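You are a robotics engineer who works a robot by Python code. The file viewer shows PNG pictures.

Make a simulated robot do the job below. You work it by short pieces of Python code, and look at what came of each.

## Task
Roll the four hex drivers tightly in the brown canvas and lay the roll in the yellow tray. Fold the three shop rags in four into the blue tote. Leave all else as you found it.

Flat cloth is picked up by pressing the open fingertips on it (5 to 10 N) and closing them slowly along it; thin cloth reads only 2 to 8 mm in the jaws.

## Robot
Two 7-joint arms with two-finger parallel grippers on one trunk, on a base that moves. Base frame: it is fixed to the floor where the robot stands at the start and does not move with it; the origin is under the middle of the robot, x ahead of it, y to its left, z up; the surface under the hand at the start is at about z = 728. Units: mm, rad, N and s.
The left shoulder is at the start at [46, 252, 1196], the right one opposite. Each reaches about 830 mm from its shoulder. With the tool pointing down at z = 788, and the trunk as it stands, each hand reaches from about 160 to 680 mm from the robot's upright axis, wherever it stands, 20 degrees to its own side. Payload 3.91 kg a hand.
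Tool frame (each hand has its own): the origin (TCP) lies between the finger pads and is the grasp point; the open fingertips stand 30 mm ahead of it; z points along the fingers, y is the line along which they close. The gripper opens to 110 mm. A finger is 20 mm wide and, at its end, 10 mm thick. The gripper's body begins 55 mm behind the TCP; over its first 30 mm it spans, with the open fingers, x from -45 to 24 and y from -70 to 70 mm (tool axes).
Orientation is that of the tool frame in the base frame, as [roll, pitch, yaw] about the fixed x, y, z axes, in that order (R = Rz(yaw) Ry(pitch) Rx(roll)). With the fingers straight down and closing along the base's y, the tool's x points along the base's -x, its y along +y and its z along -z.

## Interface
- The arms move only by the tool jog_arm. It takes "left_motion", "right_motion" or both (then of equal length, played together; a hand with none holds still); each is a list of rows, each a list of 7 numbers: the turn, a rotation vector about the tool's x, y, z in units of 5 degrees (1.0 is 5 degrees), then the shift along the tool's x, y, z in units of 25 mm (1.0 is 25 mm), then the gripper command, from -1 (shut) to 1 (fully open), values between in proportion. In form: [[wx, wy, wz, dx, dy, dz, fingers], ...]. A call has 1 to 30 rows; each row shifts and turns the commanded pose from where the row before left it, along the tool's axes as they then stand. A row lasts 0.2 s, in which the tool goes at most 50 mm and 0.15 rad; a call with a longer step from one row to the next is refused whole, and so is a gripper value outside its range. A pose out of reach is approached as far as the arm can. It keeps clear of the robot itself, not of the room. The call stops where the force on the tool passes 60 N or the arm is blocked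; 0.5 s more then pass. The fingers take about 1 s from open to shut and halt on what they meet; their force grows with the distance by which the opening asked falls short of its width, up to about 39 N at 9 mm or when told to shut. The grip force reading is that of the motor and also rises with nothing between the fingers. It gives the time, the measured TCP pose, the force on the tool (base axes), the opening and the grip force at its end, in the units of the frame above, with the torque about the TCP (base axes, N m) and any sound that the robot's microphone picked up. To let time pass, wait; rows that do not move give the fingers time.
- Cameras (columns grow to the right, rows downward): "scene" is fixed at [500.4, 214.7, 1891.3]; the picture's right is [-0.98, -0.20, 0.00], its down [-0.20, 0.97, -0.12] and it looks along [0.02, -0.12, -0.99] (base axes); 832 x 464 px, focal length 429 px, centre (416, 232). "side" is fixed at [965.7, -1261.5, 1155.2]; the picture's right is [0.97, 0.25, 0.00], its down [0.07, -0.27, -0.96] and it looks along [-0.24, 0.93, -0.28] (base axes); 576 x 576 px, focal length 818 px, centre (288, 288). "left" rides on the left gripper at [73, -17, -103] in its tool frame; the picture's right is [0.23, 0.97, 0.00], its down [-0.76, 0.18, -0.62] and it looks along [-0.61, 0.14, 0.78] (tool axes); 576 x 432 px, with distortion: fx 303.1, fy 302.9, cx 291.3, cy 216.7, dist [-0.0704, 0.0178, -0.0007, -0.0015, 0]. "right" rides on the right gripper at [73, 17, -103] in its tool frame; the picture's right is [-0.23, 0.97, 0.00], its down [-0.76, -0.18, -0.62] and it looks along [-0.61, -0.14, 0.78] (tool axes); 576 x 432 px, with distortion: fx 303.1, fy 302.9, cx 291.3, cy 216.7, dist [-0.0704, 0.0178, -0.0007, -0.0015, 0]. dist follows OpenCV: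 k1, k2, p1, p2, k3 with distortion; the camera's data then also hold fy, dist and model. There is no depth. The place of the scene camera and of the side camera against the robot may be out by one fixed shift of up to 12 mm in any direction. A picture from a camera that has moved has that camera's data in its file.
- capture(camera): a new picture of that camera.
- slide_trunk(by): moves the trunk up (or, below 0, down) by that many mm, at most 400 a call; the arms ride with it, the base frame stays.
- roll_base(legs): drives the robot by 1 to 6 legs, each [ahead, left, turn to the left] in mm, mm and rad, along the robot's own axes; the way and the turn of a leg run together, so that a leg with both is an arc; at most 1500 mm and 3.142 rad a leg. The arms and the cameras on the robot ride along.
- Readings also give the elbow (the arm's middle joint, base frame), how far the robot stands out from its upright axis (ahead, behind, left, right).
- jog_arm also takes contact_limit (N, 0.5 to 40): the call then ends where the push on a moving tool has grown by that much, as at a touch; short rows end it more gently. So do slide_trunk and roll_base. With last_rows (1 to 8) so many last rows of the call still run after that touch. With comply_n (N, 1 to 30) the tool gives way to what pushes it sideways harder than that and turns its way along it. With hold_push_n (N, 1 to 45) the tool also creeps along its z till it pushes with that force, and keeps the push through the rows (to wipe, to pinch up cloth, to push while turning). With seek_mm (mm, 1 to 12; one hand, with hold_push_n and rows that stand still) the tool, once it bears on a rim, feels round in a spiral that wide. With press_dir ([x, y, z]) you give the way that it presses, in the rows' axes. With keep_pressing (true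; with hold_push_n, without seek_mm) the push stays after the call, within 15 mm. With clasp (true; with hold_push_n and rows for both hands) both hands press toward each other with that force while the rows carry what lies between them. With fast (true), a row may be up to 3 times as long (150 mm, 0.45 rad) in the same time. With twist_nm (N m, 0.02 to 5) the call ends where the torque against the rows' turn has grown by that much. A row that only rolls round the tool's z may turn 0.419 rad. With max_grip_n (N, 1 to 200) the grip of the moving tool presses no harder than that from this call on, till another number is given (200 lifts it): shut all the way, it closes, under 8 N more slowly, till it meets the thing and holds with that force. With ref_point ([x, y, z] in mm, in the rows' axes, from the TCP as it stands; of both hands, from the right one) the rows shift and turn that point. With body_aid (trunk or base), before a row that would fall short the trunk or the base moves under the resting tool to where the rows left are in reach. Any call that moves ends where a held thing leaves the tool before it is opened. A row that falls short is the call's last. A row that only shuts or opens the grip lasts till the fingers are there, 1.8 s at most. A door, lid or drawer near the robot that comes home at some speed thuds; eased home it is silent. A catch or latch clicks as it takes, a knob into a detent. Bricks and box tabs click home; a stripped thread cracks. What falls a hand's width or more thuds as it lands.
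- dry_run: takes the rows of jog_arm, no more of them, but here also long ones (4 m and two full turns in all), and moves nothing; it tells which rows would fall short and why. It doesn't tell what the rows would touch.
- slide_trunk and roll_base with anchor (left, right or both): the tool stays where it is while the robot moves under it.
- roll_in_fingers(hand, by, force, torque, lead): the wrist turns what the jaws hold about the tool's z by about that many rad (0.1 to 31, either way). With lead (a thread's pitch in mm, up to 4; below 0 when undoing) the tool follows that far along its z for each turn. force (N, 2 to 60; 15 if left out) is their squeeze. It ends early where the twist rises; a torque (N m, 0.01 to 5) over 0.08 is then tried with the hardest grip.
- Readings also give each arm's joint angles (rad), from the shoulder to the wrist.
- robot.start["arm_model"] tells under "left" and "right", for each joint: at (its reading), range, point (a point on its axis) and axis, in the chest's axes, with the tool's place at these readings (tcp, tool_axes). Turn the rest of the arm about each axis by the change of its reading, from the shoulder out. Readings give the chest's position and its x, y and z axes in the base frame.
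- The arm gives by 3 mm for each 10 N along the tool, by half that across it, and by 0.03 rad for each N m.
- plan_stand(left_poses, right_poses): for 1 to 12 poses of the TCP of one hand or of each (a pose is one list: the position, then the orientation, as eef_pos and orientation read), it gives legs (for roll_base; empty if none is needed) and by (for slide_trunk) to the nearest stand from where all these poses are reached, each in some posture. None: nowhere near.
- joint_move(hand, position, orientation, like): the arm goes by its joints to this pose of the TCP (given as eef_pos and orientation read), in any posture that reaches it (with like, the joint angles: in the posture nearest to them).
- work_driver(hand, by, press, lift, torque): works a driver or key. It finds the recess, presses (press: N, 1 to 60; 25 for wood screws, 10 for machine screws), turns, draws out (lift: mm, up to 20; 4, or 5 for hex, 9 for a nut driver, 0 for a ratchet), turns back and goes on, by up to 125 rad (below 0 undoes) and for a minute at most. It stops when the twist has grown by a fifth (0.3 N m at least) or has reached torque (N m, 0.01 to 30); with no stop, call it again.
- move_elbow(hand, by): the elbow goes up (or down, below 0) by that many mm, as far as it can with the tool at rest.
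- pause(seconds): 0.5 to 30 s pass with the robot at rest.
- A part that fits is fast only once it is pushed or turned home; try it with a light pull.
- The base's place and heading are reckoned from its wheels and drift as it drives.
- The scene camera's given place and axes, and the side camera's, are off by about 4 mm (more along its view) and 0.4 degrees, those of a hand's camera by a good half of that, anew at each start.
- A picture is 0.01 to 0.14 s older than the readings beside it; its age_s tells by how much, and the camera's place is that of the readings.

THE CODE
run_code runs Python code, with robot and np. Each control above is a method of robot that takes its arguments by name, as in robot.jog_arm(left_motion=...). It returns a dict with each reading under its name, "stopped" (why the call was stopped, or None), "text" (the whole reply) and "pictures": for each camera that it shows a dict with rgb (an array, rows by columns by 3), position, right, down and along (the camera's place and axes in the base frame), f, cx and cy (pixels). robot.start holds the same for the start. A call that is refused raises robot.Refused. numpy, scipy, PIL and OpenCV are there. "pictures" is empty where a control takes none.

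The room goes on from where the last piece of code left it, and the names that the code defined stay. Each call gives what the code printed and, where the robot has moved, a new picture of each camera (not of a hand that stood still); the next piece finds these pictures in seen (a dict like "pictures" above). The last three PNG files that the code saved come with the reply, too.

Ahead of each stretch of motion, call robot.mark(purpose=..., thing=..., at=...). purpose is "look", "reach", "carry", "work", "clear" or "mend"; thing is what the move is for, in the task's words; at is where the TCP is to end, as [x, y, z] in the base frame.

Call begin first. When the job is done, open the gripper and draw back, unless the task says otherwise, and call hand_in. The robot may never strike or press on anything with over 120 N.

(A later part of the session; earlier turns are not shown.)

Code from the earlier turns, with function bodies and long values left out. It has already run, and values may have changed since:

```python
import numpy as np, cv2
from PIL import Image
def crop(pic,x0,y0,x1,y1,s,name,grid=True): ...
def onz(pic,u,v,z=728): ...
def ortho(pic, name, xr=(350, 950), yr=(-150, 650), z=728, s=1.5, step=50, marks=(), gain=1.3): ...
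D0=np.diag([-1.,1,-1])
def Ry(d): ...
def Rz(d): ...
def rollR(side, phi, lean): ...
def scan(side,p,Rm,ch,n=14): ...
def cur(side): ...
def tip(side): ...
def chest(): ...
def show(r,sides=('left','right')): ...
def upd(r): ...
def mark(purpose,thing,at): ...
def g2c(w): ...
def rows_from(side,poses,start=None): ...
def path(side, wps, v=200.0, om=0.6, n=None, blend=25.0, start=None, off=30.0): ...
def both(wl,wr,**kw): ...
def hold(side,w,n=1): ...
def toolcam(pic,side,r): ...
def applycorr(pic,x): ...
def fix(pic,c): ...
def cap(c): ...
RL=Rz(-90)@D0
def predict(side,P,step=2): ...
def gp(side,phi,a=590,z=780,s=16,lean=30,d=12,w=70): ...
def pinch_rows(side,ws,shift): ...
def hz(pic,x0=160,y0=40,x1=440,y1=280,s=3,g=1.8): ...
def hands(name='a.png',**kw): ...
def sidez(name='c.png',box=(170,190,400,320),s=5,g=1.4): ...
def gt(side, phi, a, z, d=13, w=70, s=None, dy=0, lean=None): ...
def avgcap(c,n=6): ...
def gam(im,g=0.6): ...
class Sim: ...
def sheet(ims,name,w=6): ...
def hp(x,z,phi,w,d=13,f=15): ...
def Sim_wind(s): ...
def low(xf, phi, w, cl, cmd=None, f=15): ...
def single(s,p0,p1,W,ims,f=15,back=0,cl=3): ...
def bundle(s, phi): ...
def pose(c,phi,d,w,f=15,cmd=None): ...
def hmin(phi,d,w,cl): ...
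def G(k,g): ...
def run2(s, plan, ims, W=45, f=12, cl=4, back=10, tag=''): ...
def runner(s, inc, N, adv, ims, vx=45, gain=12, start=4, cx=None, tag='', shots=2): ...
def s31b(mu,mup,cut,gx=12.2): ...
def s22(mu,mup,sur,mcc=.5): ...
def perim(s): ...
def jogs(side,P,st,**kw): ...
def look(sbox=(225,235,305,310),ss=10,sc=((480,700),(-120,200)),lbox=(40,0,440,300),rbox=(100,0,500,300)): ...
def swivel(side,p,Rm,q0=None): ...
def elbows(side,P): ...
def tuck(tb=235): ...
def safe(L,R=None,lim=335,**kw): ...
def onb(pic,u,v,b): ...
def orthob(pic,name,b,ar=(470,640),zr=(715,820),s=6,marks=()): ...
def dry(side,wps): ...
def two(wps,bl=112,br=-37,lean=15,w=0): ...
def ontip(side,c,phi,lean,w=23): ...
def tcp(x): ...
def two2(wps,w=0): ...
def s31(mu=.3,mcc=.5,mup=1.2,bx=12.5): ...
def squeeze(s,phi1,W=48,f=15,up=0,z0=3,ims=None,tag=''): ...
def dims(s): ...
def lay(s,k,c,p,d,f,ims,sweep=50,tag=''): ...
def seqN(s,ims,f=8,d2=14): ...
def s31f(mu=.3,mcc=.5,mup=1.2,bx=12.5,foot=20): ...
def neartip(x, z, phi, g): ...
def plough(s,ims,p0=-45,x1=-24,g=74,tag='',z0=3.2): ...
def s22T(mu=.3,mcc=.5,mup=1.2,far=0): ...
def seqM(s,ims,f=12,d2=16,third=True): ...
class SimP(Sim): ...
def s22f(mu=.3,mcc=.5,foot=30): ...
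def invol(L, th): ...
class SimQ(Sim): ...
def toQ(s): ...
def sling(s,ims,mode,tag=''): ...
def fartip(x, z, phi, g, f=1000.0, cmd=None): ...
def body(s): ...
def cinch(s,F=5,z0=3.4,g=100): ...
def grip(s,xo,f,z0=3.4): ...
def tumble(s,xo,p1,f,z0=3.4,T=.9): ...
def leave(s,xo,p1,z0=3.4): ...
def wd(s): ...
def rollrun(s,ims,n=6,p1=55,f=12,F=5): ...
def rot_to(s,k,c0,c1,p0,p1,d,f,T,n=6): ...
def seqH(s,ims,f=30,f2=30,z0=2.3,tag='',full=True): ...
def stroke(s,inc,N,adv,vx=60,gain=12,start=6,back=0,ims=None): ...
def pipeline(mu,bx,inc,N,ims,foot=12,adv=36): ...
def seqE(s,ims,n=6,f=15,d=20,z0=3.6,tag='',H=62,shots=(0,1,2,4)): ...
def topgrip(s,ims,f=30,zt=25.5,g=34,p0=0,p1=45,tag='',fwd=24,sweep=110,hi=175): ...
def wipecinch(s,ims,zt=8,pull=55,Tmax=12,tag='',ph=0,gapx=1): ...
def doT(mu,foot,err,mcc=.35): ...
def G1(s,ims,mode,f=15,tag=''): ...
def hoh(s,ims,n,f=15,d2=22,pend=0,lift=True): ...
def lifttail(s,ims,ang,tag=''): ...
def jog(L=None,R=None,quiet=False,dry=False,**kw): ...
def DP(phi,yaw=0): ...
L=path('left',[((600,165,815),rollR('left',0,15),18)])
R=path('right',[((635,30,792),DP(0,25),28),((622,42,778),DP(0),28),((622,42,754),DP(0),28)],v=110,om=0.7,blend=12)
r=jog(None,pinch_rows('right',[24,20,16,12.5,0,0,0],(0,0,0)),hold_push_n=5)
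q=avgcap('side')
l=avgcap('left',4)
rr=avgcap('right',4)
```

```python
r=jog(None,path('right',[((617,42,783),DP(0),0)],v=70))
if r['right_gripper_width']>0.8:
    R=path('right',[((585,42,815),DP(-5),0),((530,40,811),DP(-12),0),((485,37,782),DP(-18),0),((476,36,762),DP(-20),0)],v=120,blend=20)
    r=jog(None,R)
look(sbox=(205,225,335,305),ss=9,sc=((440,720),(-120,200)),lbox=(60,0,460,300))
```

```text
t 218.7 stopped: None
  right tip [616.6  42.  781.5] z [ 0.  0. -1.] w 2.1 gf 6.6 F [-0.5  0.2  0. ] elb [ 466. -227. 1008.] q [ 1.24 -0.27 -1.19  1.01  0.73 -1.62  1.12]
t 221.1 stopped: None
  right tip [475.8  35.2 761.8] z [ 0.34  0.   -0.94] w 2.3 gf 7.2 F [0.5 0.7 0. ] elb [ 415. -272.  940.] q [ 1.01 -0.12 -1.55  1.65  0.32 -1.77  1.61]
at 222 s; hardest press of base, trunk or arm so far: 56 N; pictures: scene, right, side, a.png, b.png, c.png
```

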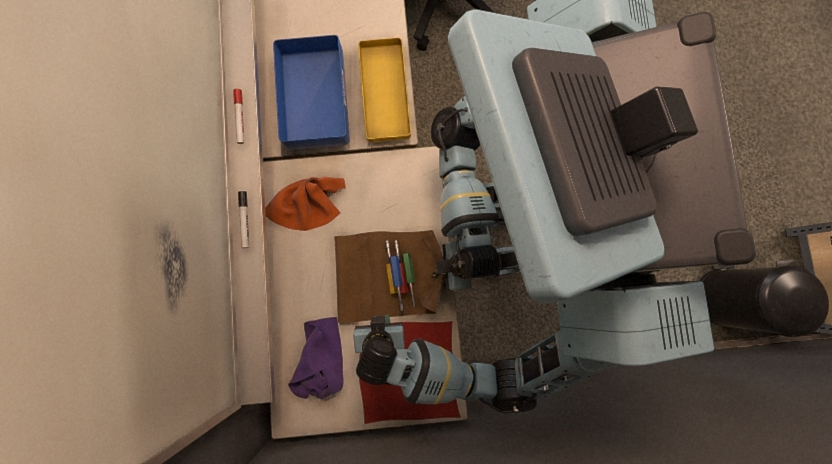

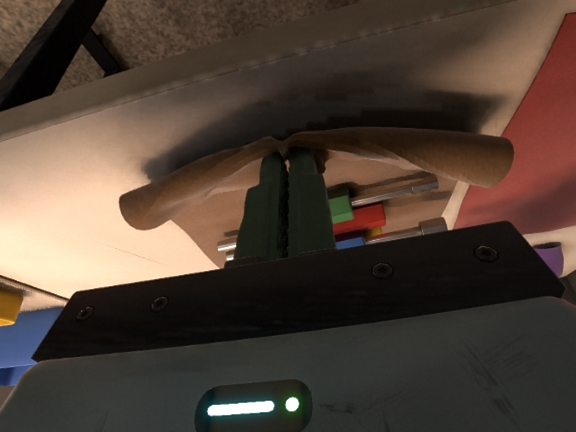

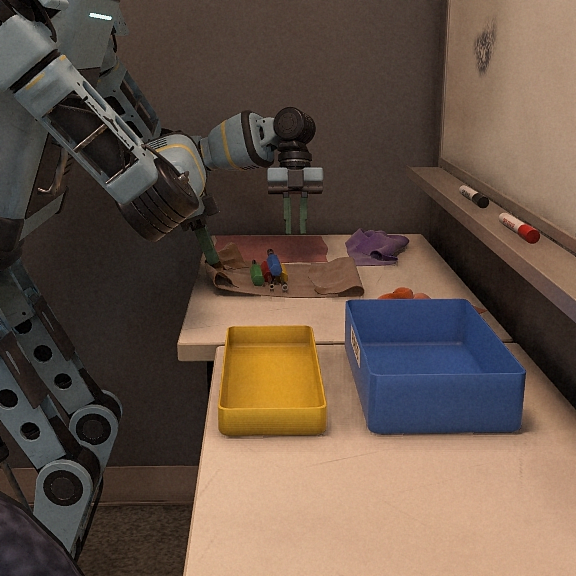

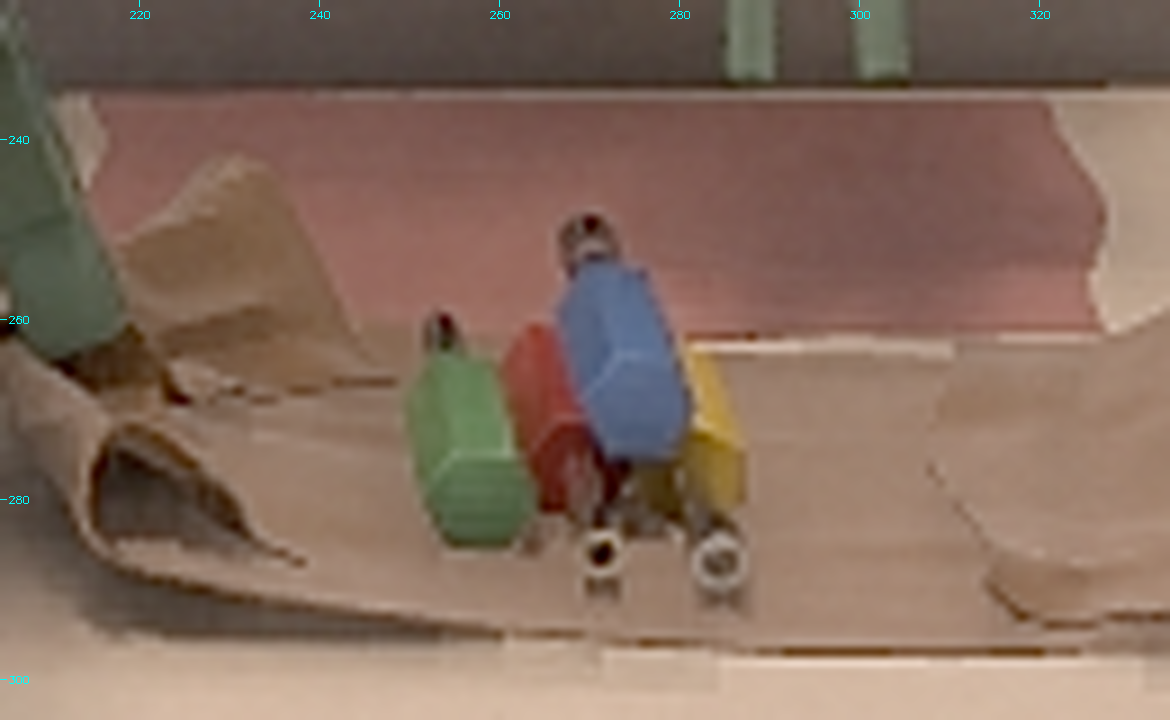

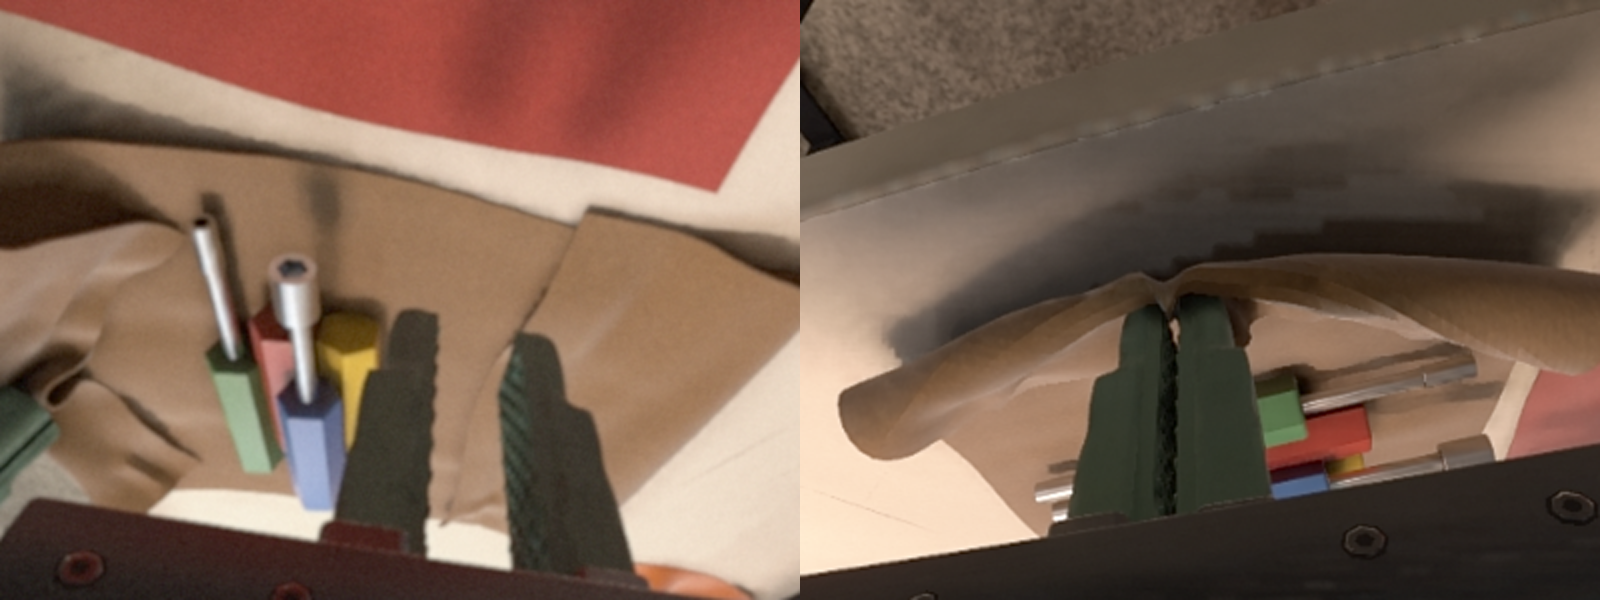

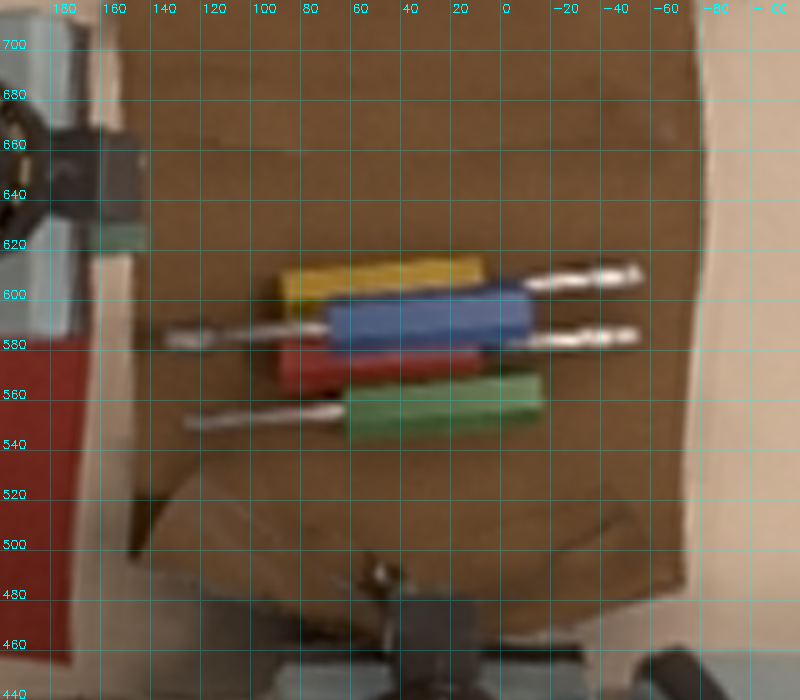

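```python
mark('mend','blue hex driver',(583,126,760))
R=path('right',[((479,36,739),DP(-20),0)],n=7)
L=path('left',[((600,135,800),Rz(3)@rollR('left',0,5),20),((586,130,790),Rz(4.5)@RL,20)],n=7)
predict('left',L)
r=jog(L,R)
q=avgcap('side',14);a=dict(q);a['rgb']=gam(q['rgb']*1.15,.65);crop(a,235,235,300,298,14,'a.png')
l=avgcap('left',8);a=dict(l);a['rgb']=gam(l['rgb'],.7);crop(a,170,60,420,280,4,'b.png')
sc=avgcap('scene',10);a=dict(sc);a['rgb']=gam(sc['rgb'],.8);ortho(a,'c.png',xr=(500,680),yr=(-90,170),z=745,s=4,step=20,gain=1)
```

```text
left elbow b [308. 305. 299. 294. 294.] end [341. 294. 918.] max err 0.0 q [ 0.69  0.45 -0.51  1.92  0.6  -1.95 -0.84]
t 223.6 stopped: None
  left tip [585.9 130.4 790.3] z [ 0. -0. -1.] w 20.8 gf 0.0 F [ 0.4  0.7 -0.3] elb [357. 327. 944.] q [ 0.79  0.58 -0.67  1.92  0.75 -1.86 -0.72]
  right tip [479.2  36.3 738.9] z [ 0.35  0.   -0.94] w 2.3 gf 6.8 F [-0.5  0.2  0.3] elb [ 414. -273.  938.] q [ 1.01 -0.12 -1.58  1.59  0.31 -1.7   1.62]
at 224 s; hardest press of base, trunk or arm so far: 56 N; pictures: scene, right, left, side, a.png, b.png, c.png
```

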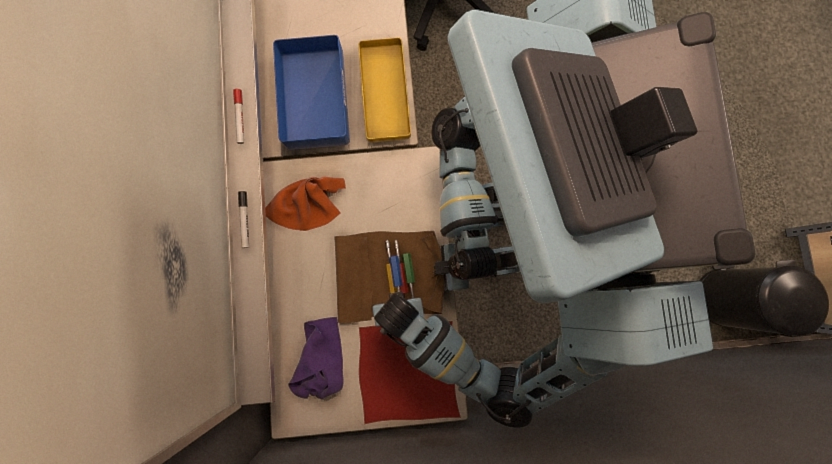

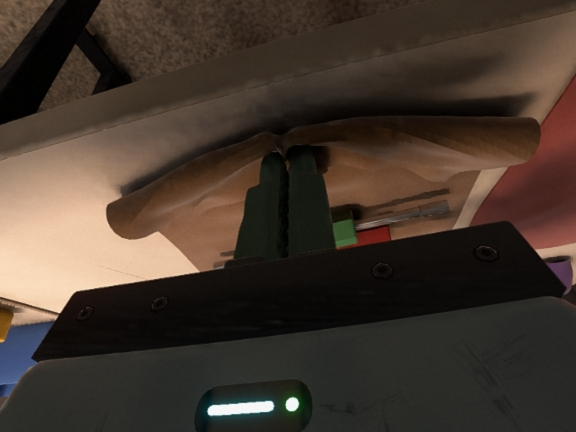

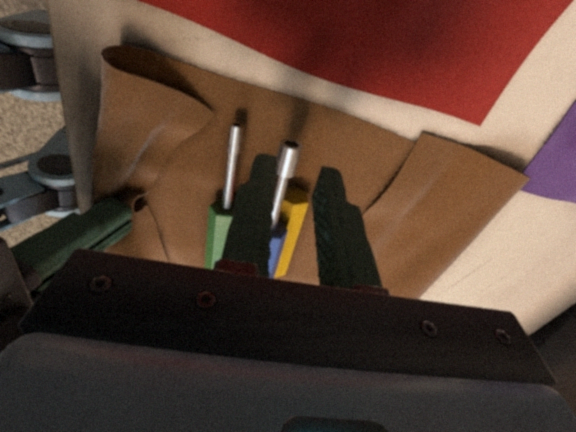

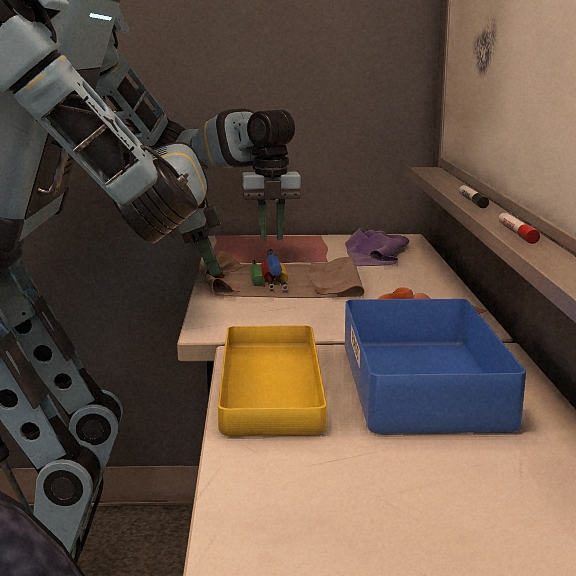

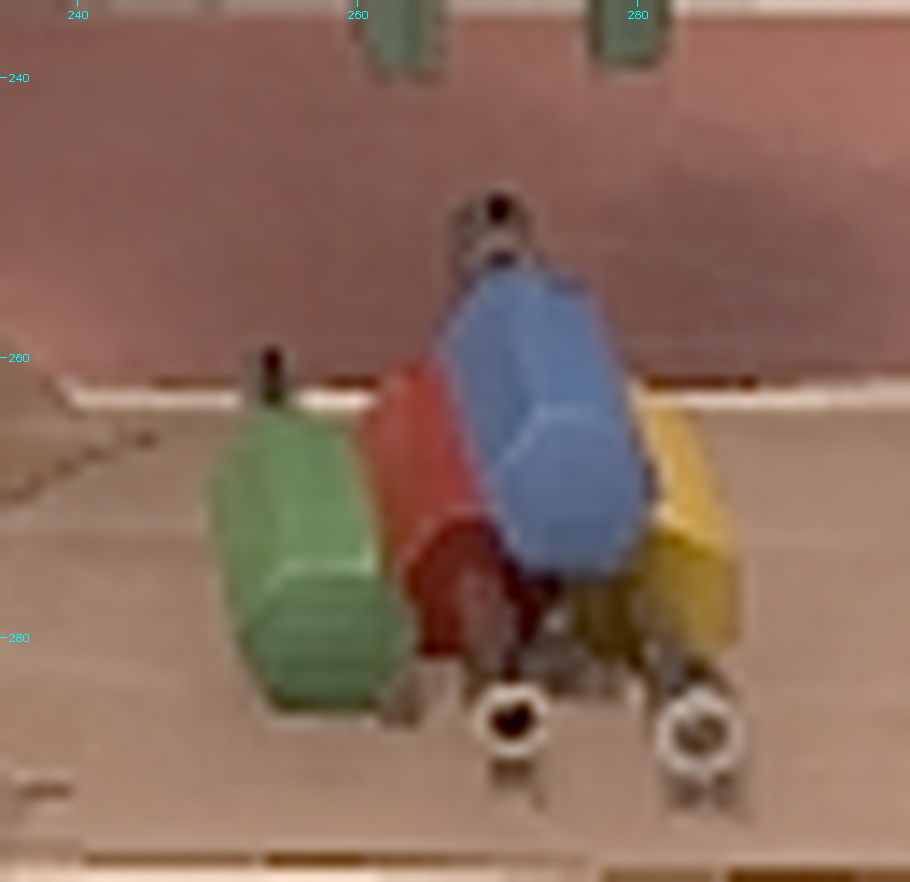

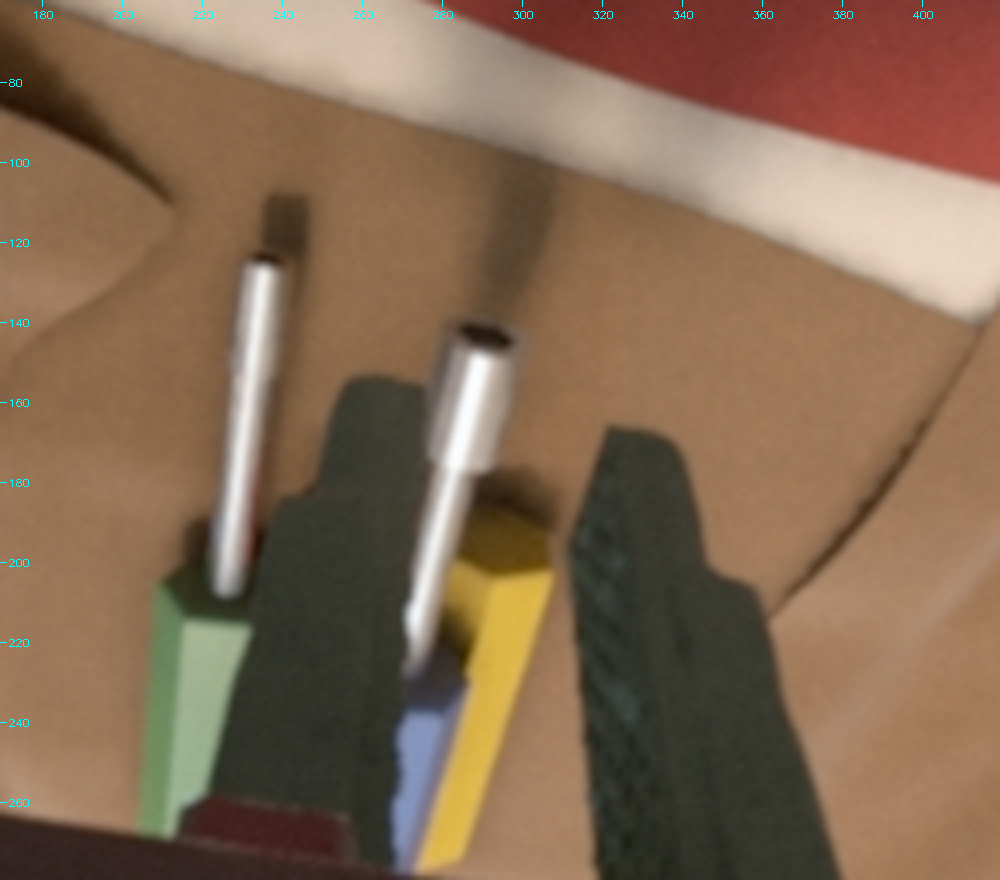

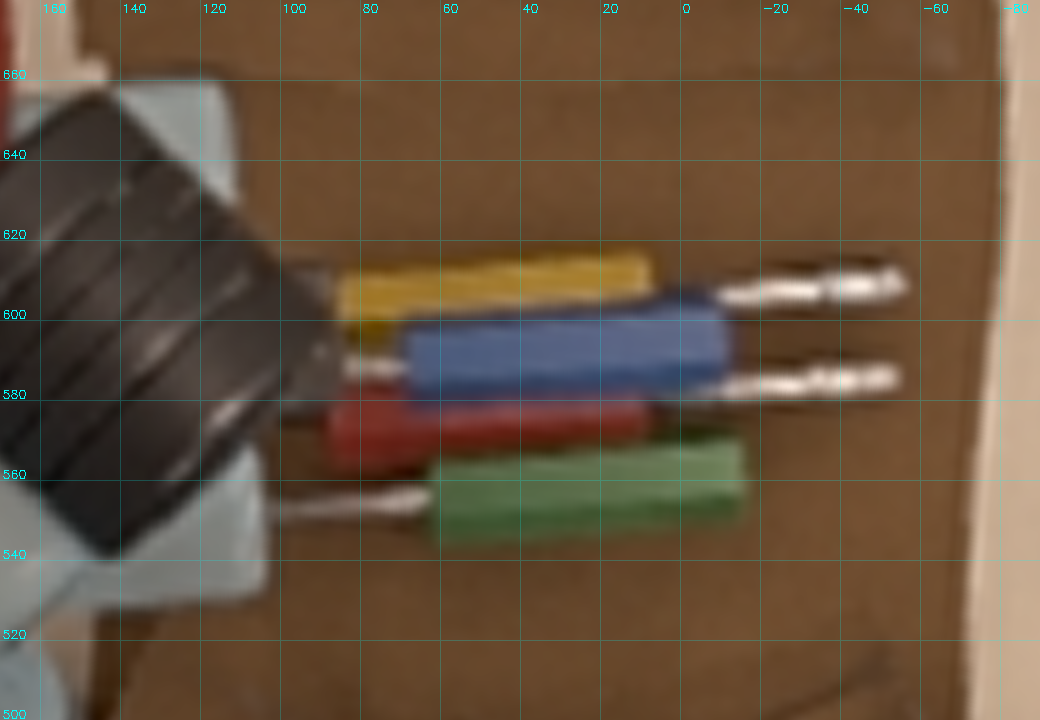

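```python
for nm,(u,v,z) in dict(blue_end=(290.5,143.5,763),blue_sockin=(284.5,175,763),blue_neck=(272.5,226,763),green_end=(235.5,124,744),green_neck=(226,206,744)).items(): print(nm,onz(l,u,v,z).round(1))
for nm,(u,v,b) in dict(green_butt=(257.7,280,-16),blue_butt=(275.3,269.7,-12),red_sock=(271,286,-55),yel_sock=(284.4,286.8,-55),yel_neck=(281.5,278.3,7),red_neck=(269,276.5,7),green_sock=(253.8,261,126),blue_sock=(269.6,251.5,133)).items():
    print(nm,onb(q,u,v,b).round(1))
```

```text
blue_end [583.4 135.2 763. ]
blue_sockin [586.  114.8 763. ]
blue_neck [589.5  74.  763. ]
green_end [550.7 129.1 744. ]
green_neck [555.8  66.4 744. ]
green_butt [556.3 -16.  740.6]
blue_butt [589.1 -12.  759.2]
red_sock [580.9 -55.  740.2]
yel_sock [605.2 -55.  738.6]
yel_neck [600.8   7.  737.2]
red_neck [577.2   7.  740.8]
green_sock [546.4 126.  740.4]
blue_sock [578.5 133.  758.3]
at 224 s; hardest press of base, trunk or arm so far: 56 N; pictures: none, as the robot has not moved
```

```python
def sock(c,phi,w,yaw=4.8,d=5.5):
    Rm=Rz(yaw)@Ry(phi)@RL;return (np.array(c,float)+d*Rm[:,2],Rm,w)
r=jog(path('left',[sock((584.7,125,778),-12,21),sock((584.7,125,763.5),-12,21)],v=70,blend=5),quiet=True)
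r=jog(hold('left',0,2))
r=jog(path('left',[sock((585,125.5,773),-8,0),sock((597.4,128,772),12,0)],v=45,om=0.45,blend=4))
def ends(box=(235,235,300,298)):
    global q
    q=avgcap('side',14);a=dict(q);a['rgb']=gam(q['rgb']*1.15,.65);crop(a,*box,14,'a.png')
    sc=avgcap('scene',10);a=dict(sc);a['rgb']=gam(sc['rgb'],.8);ortho(a,'c.png',xr=(520,660),yr=(-90,170),z=750,s=4,step=20,gain=1)
ends()
```

```text
t 226.1 stopped: None
  left tip [585.4 124.5 758. ] z [ 0.21  0.02 -0.98] w 11.7 gf 39.0 F [0.1 0.1 0.3] elb [323. 337. 934.] q [ 0.67  0.61 -0.73  2.    0.51 -1.65 -0.66]
t 228.0 stopped: None
  left tip [596.1 128.1 766.5] z [-0.21 -0.02 -0.98] w 11.7 gf 39.3 F [ 0.1  0.2 -0.6] elb [394. 314. 960.] q [ 0.93  0.54 -0.78  1.64  0.93 -1.86 -0.75]
at 228 s; hardest press of base, trunk or arm so far: 56 N; pictures: scene, left, side, a.png, c.png
```

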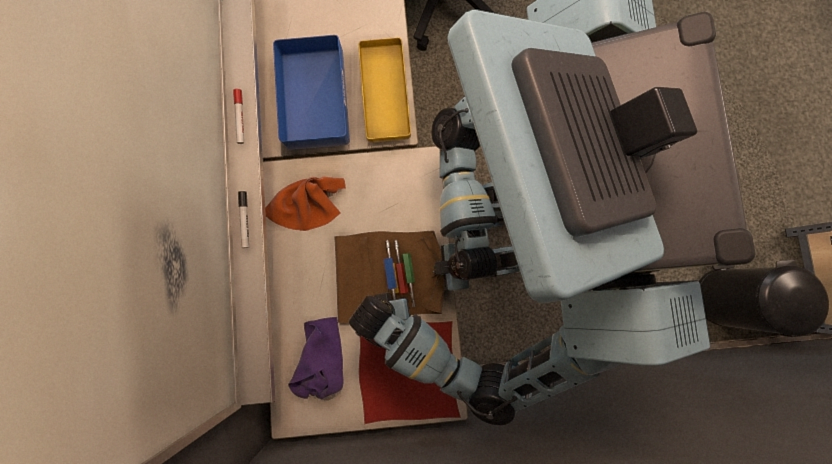

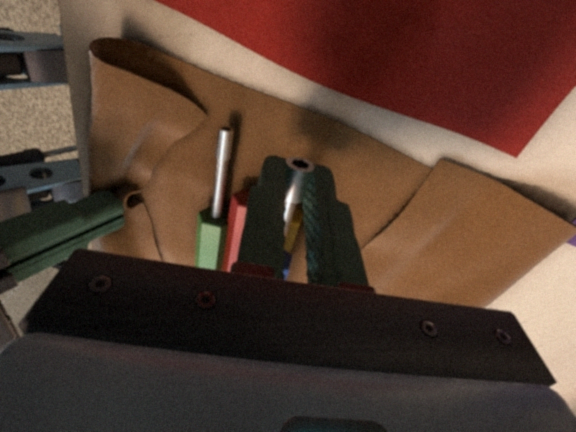

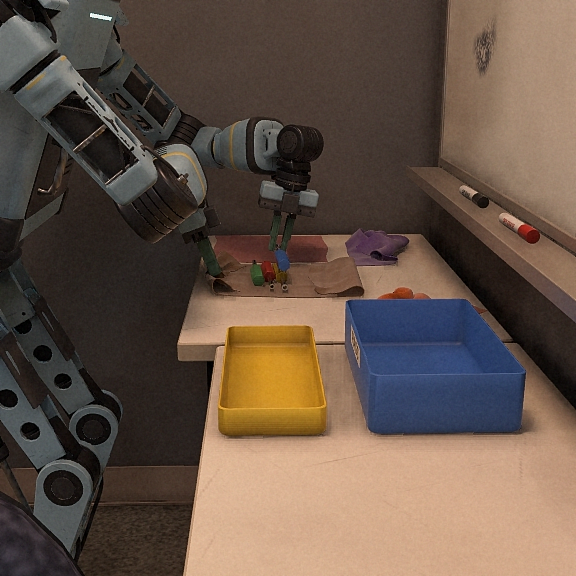

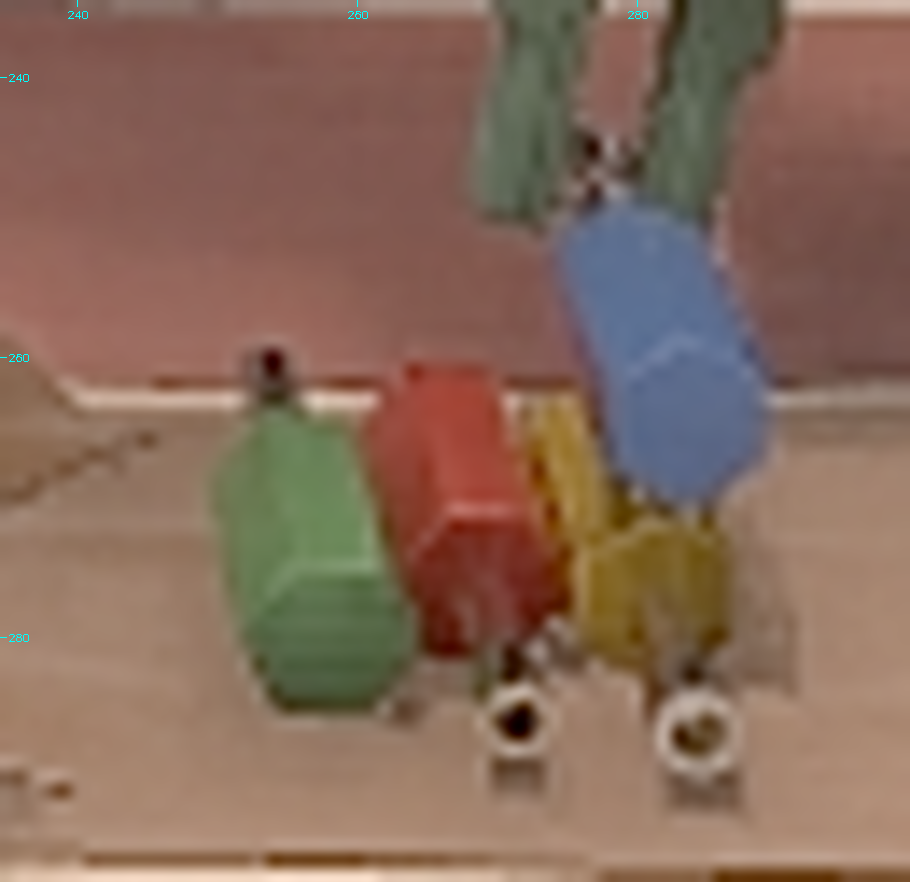

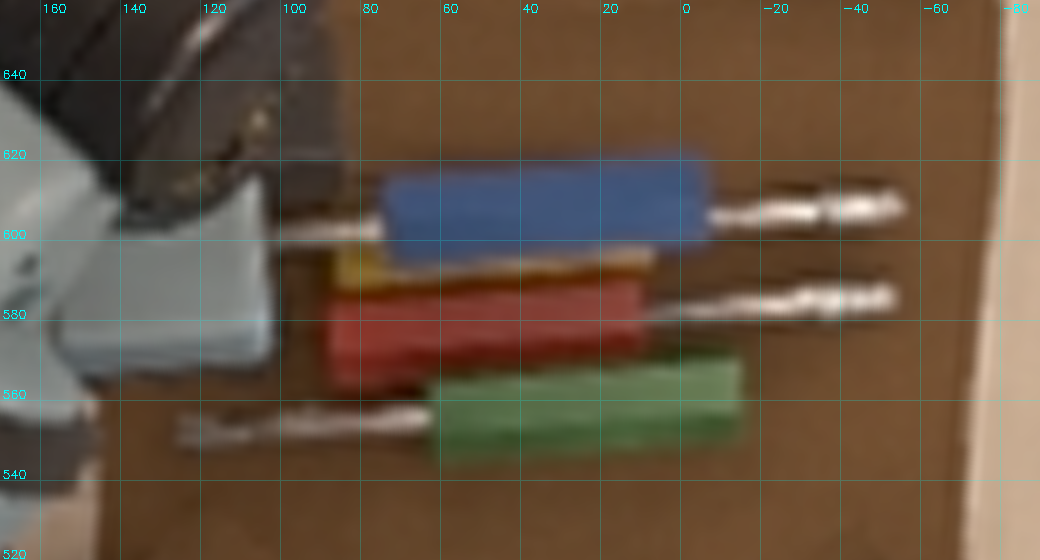

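```python
r=jog(path('left',[sock((595.3,128,769),12,0)],n=1),quiet=True)
r=jog(path('left',[sock((595.3,128,759),12,0)],n=5),contact_limit=1.8)
p=tip('left');ax=cur('left')[1][:,2]
if r['stopped']:
    r=jog(hold('left',19,3),quiet=True)
    mark('mend','green hex driver',(551.6,119,740))
    L=path('left',[(p-22*ax,None,19),sock((572,122,788),0,18),sock((550,119,770),-12,17),sock((551.6,119,752),-15,17,d=5)],v=110,blend=10)
    r=jog(L)
ends()
```

```text
t 229.9 stopped: stopped in row 4 (left hand): the force on the tool changed by as much as was asked; the commanded pose now lies on the row's line, as far along as the tool got
  left tip [594.3 127.5 759.3] z [-0.2  -0.02 -0.98] w 11.4 gf 39.2 F [ 0.4  0.1 -0.5] elb [394. 320. 965.] q [ 0.95  0.56 -0.83  1.64  0.95 -1.81 -0.73]
t 232.8 stopped: None
  left tip [552.3 119.2 747.6] z [ 0.25  0.02 -0.97] w 16.4 gf 0.1 F [ 0.5  0.7 -0.2] elb [326. 373. 963.] q [ 0.74  0.76 -0.98  2.1   0.5  -1.52 -0.44]
at 233 s; hardest press of base, trunk or arm so far: 56 N; pictures: scene, left, side, a.png, c.png
```

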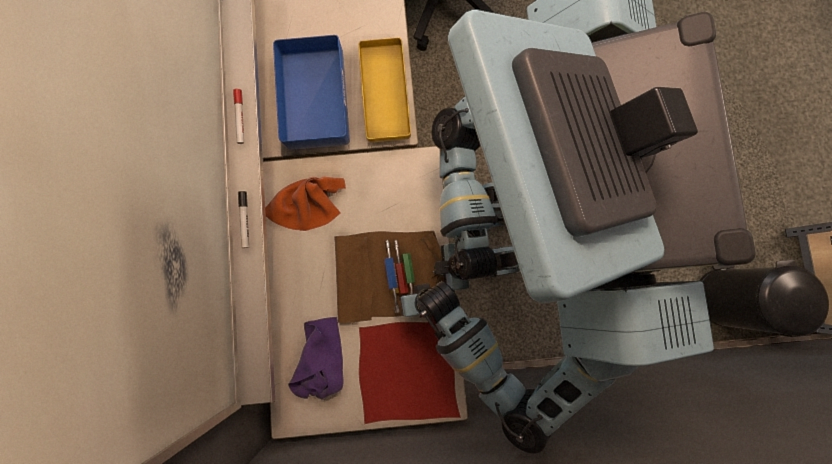

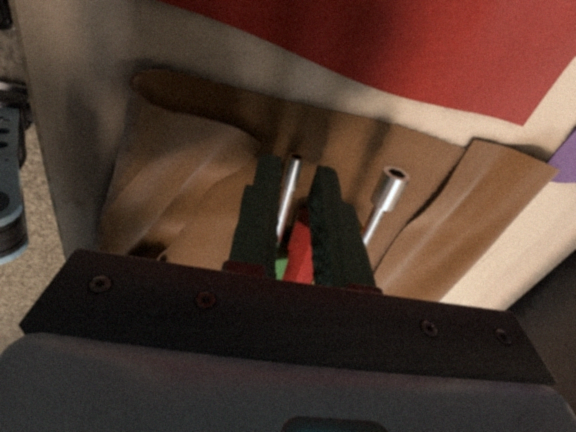

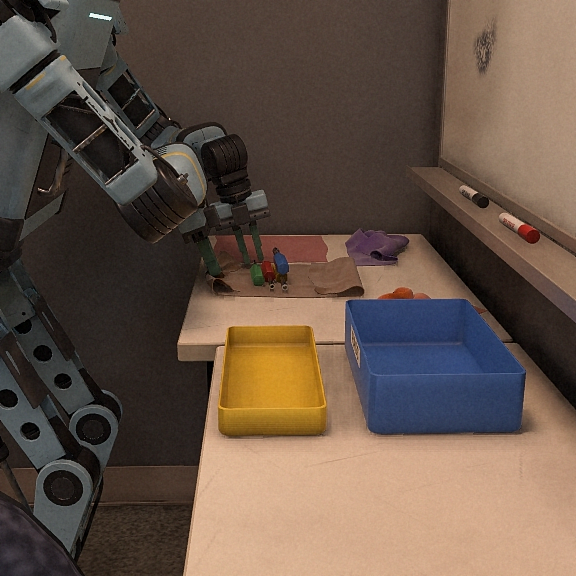

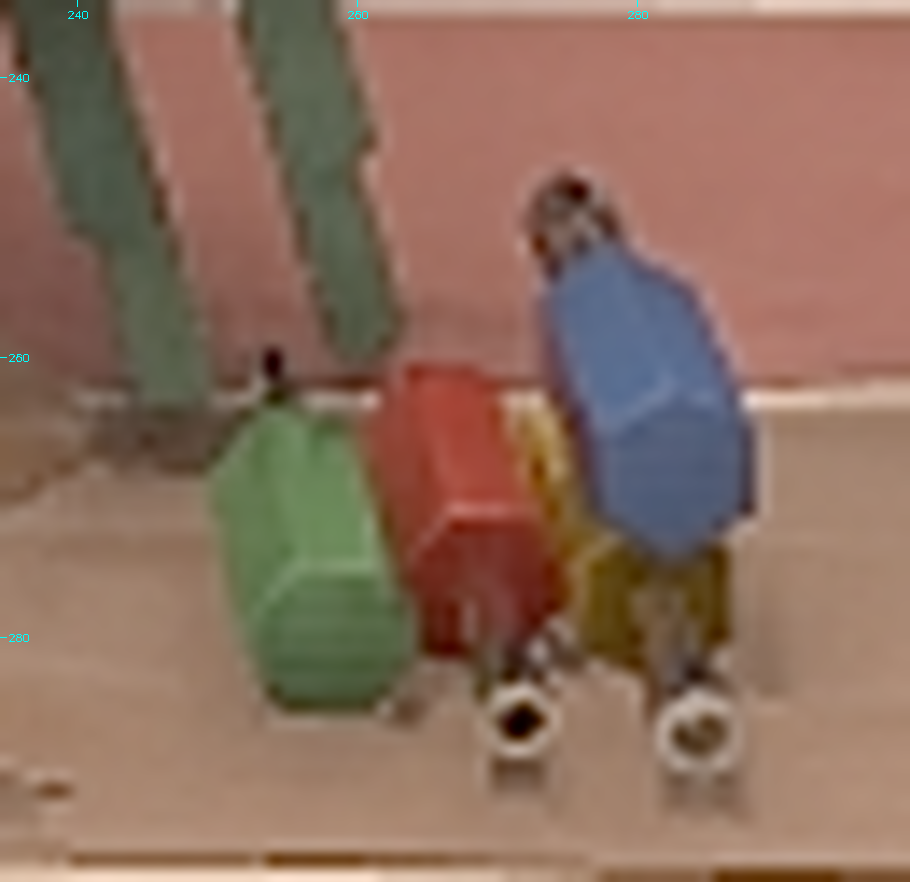

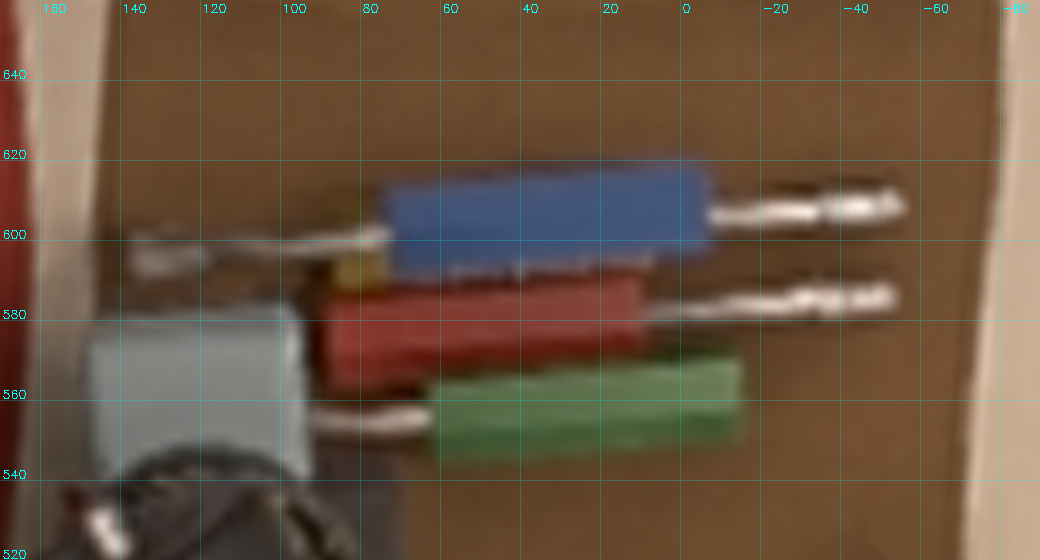

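```python
import time
names=[n for n,v in globals().items() if callable(v) and not n.startswith('_') and hasattr(v,'__code__')]
import dis
look()
print(cur('left'), tip('left'))
```

```text
(array([544.67919221, 118.55883593, 776.6       ]), array([[-0.07986584,  0.96366265,  0.25490339],
       [ 0.99680562,  0.07721037,  0.02042331],
       [ 0.        ,  0.25572025, -0.96675082]])) [552.32629376 119.17153534 747.59747533]
at 233 s; hardest press of base, trunk or arm so far: 56 N; pictures: a.png, b.png, c.png
```

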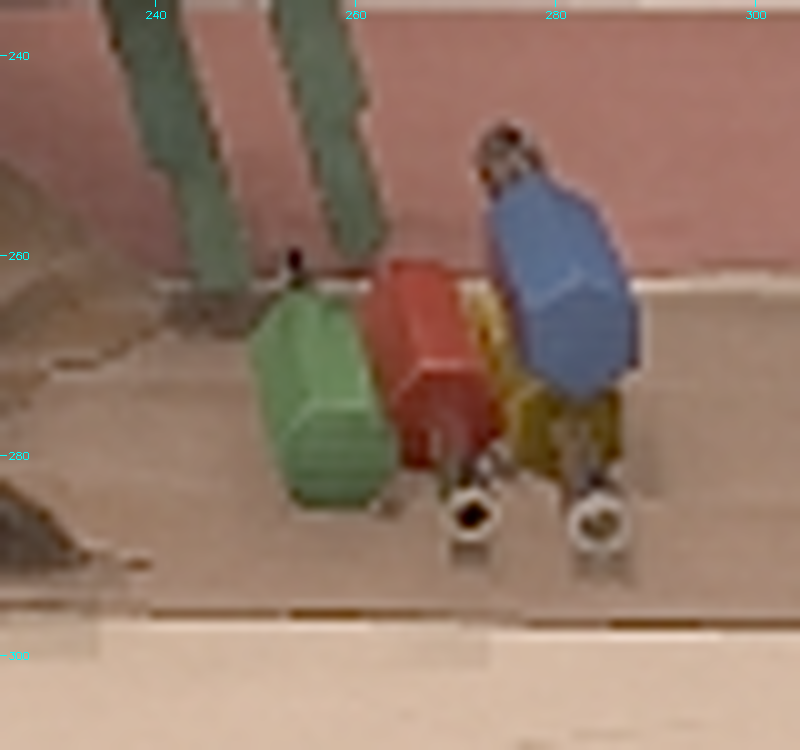

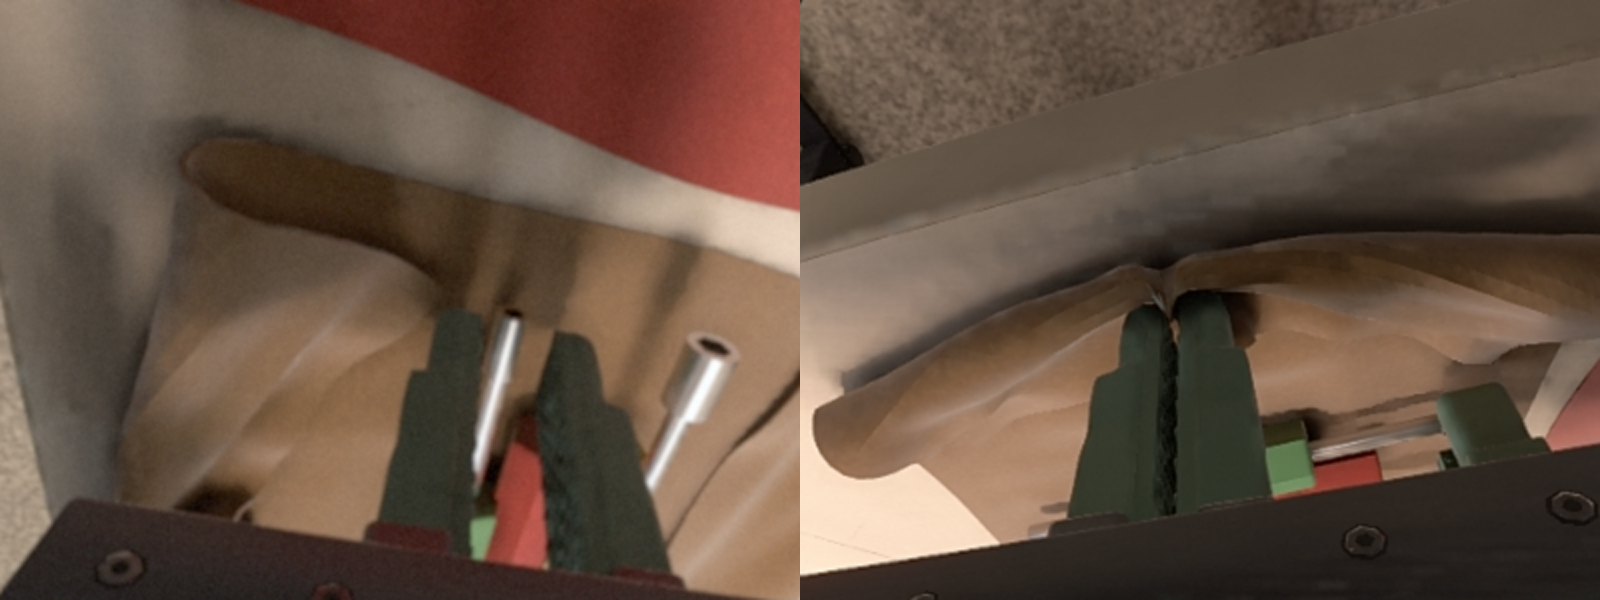

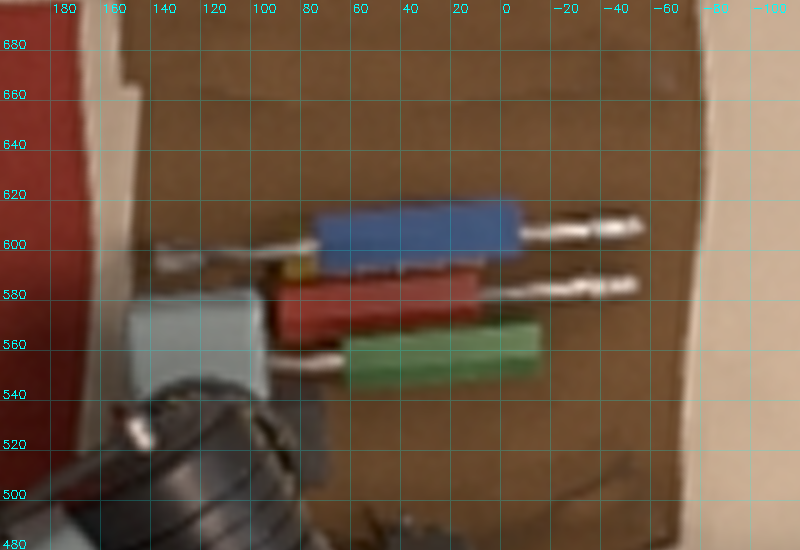

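```python
from PIL import Image
p=cap('scene'); Image.fromarray(p['rgb']).resize((1664,928),Image.BICUBIC).save('a.png')
p=cap('side'); Image.fromarray(p['rgb']).resize((1152,1152),Image.BICUBIC).save('b.png')
```

```text
at 233 s; hardest press of base, trunk or arm so far: 56 N; pictures: a.png, b.png
```

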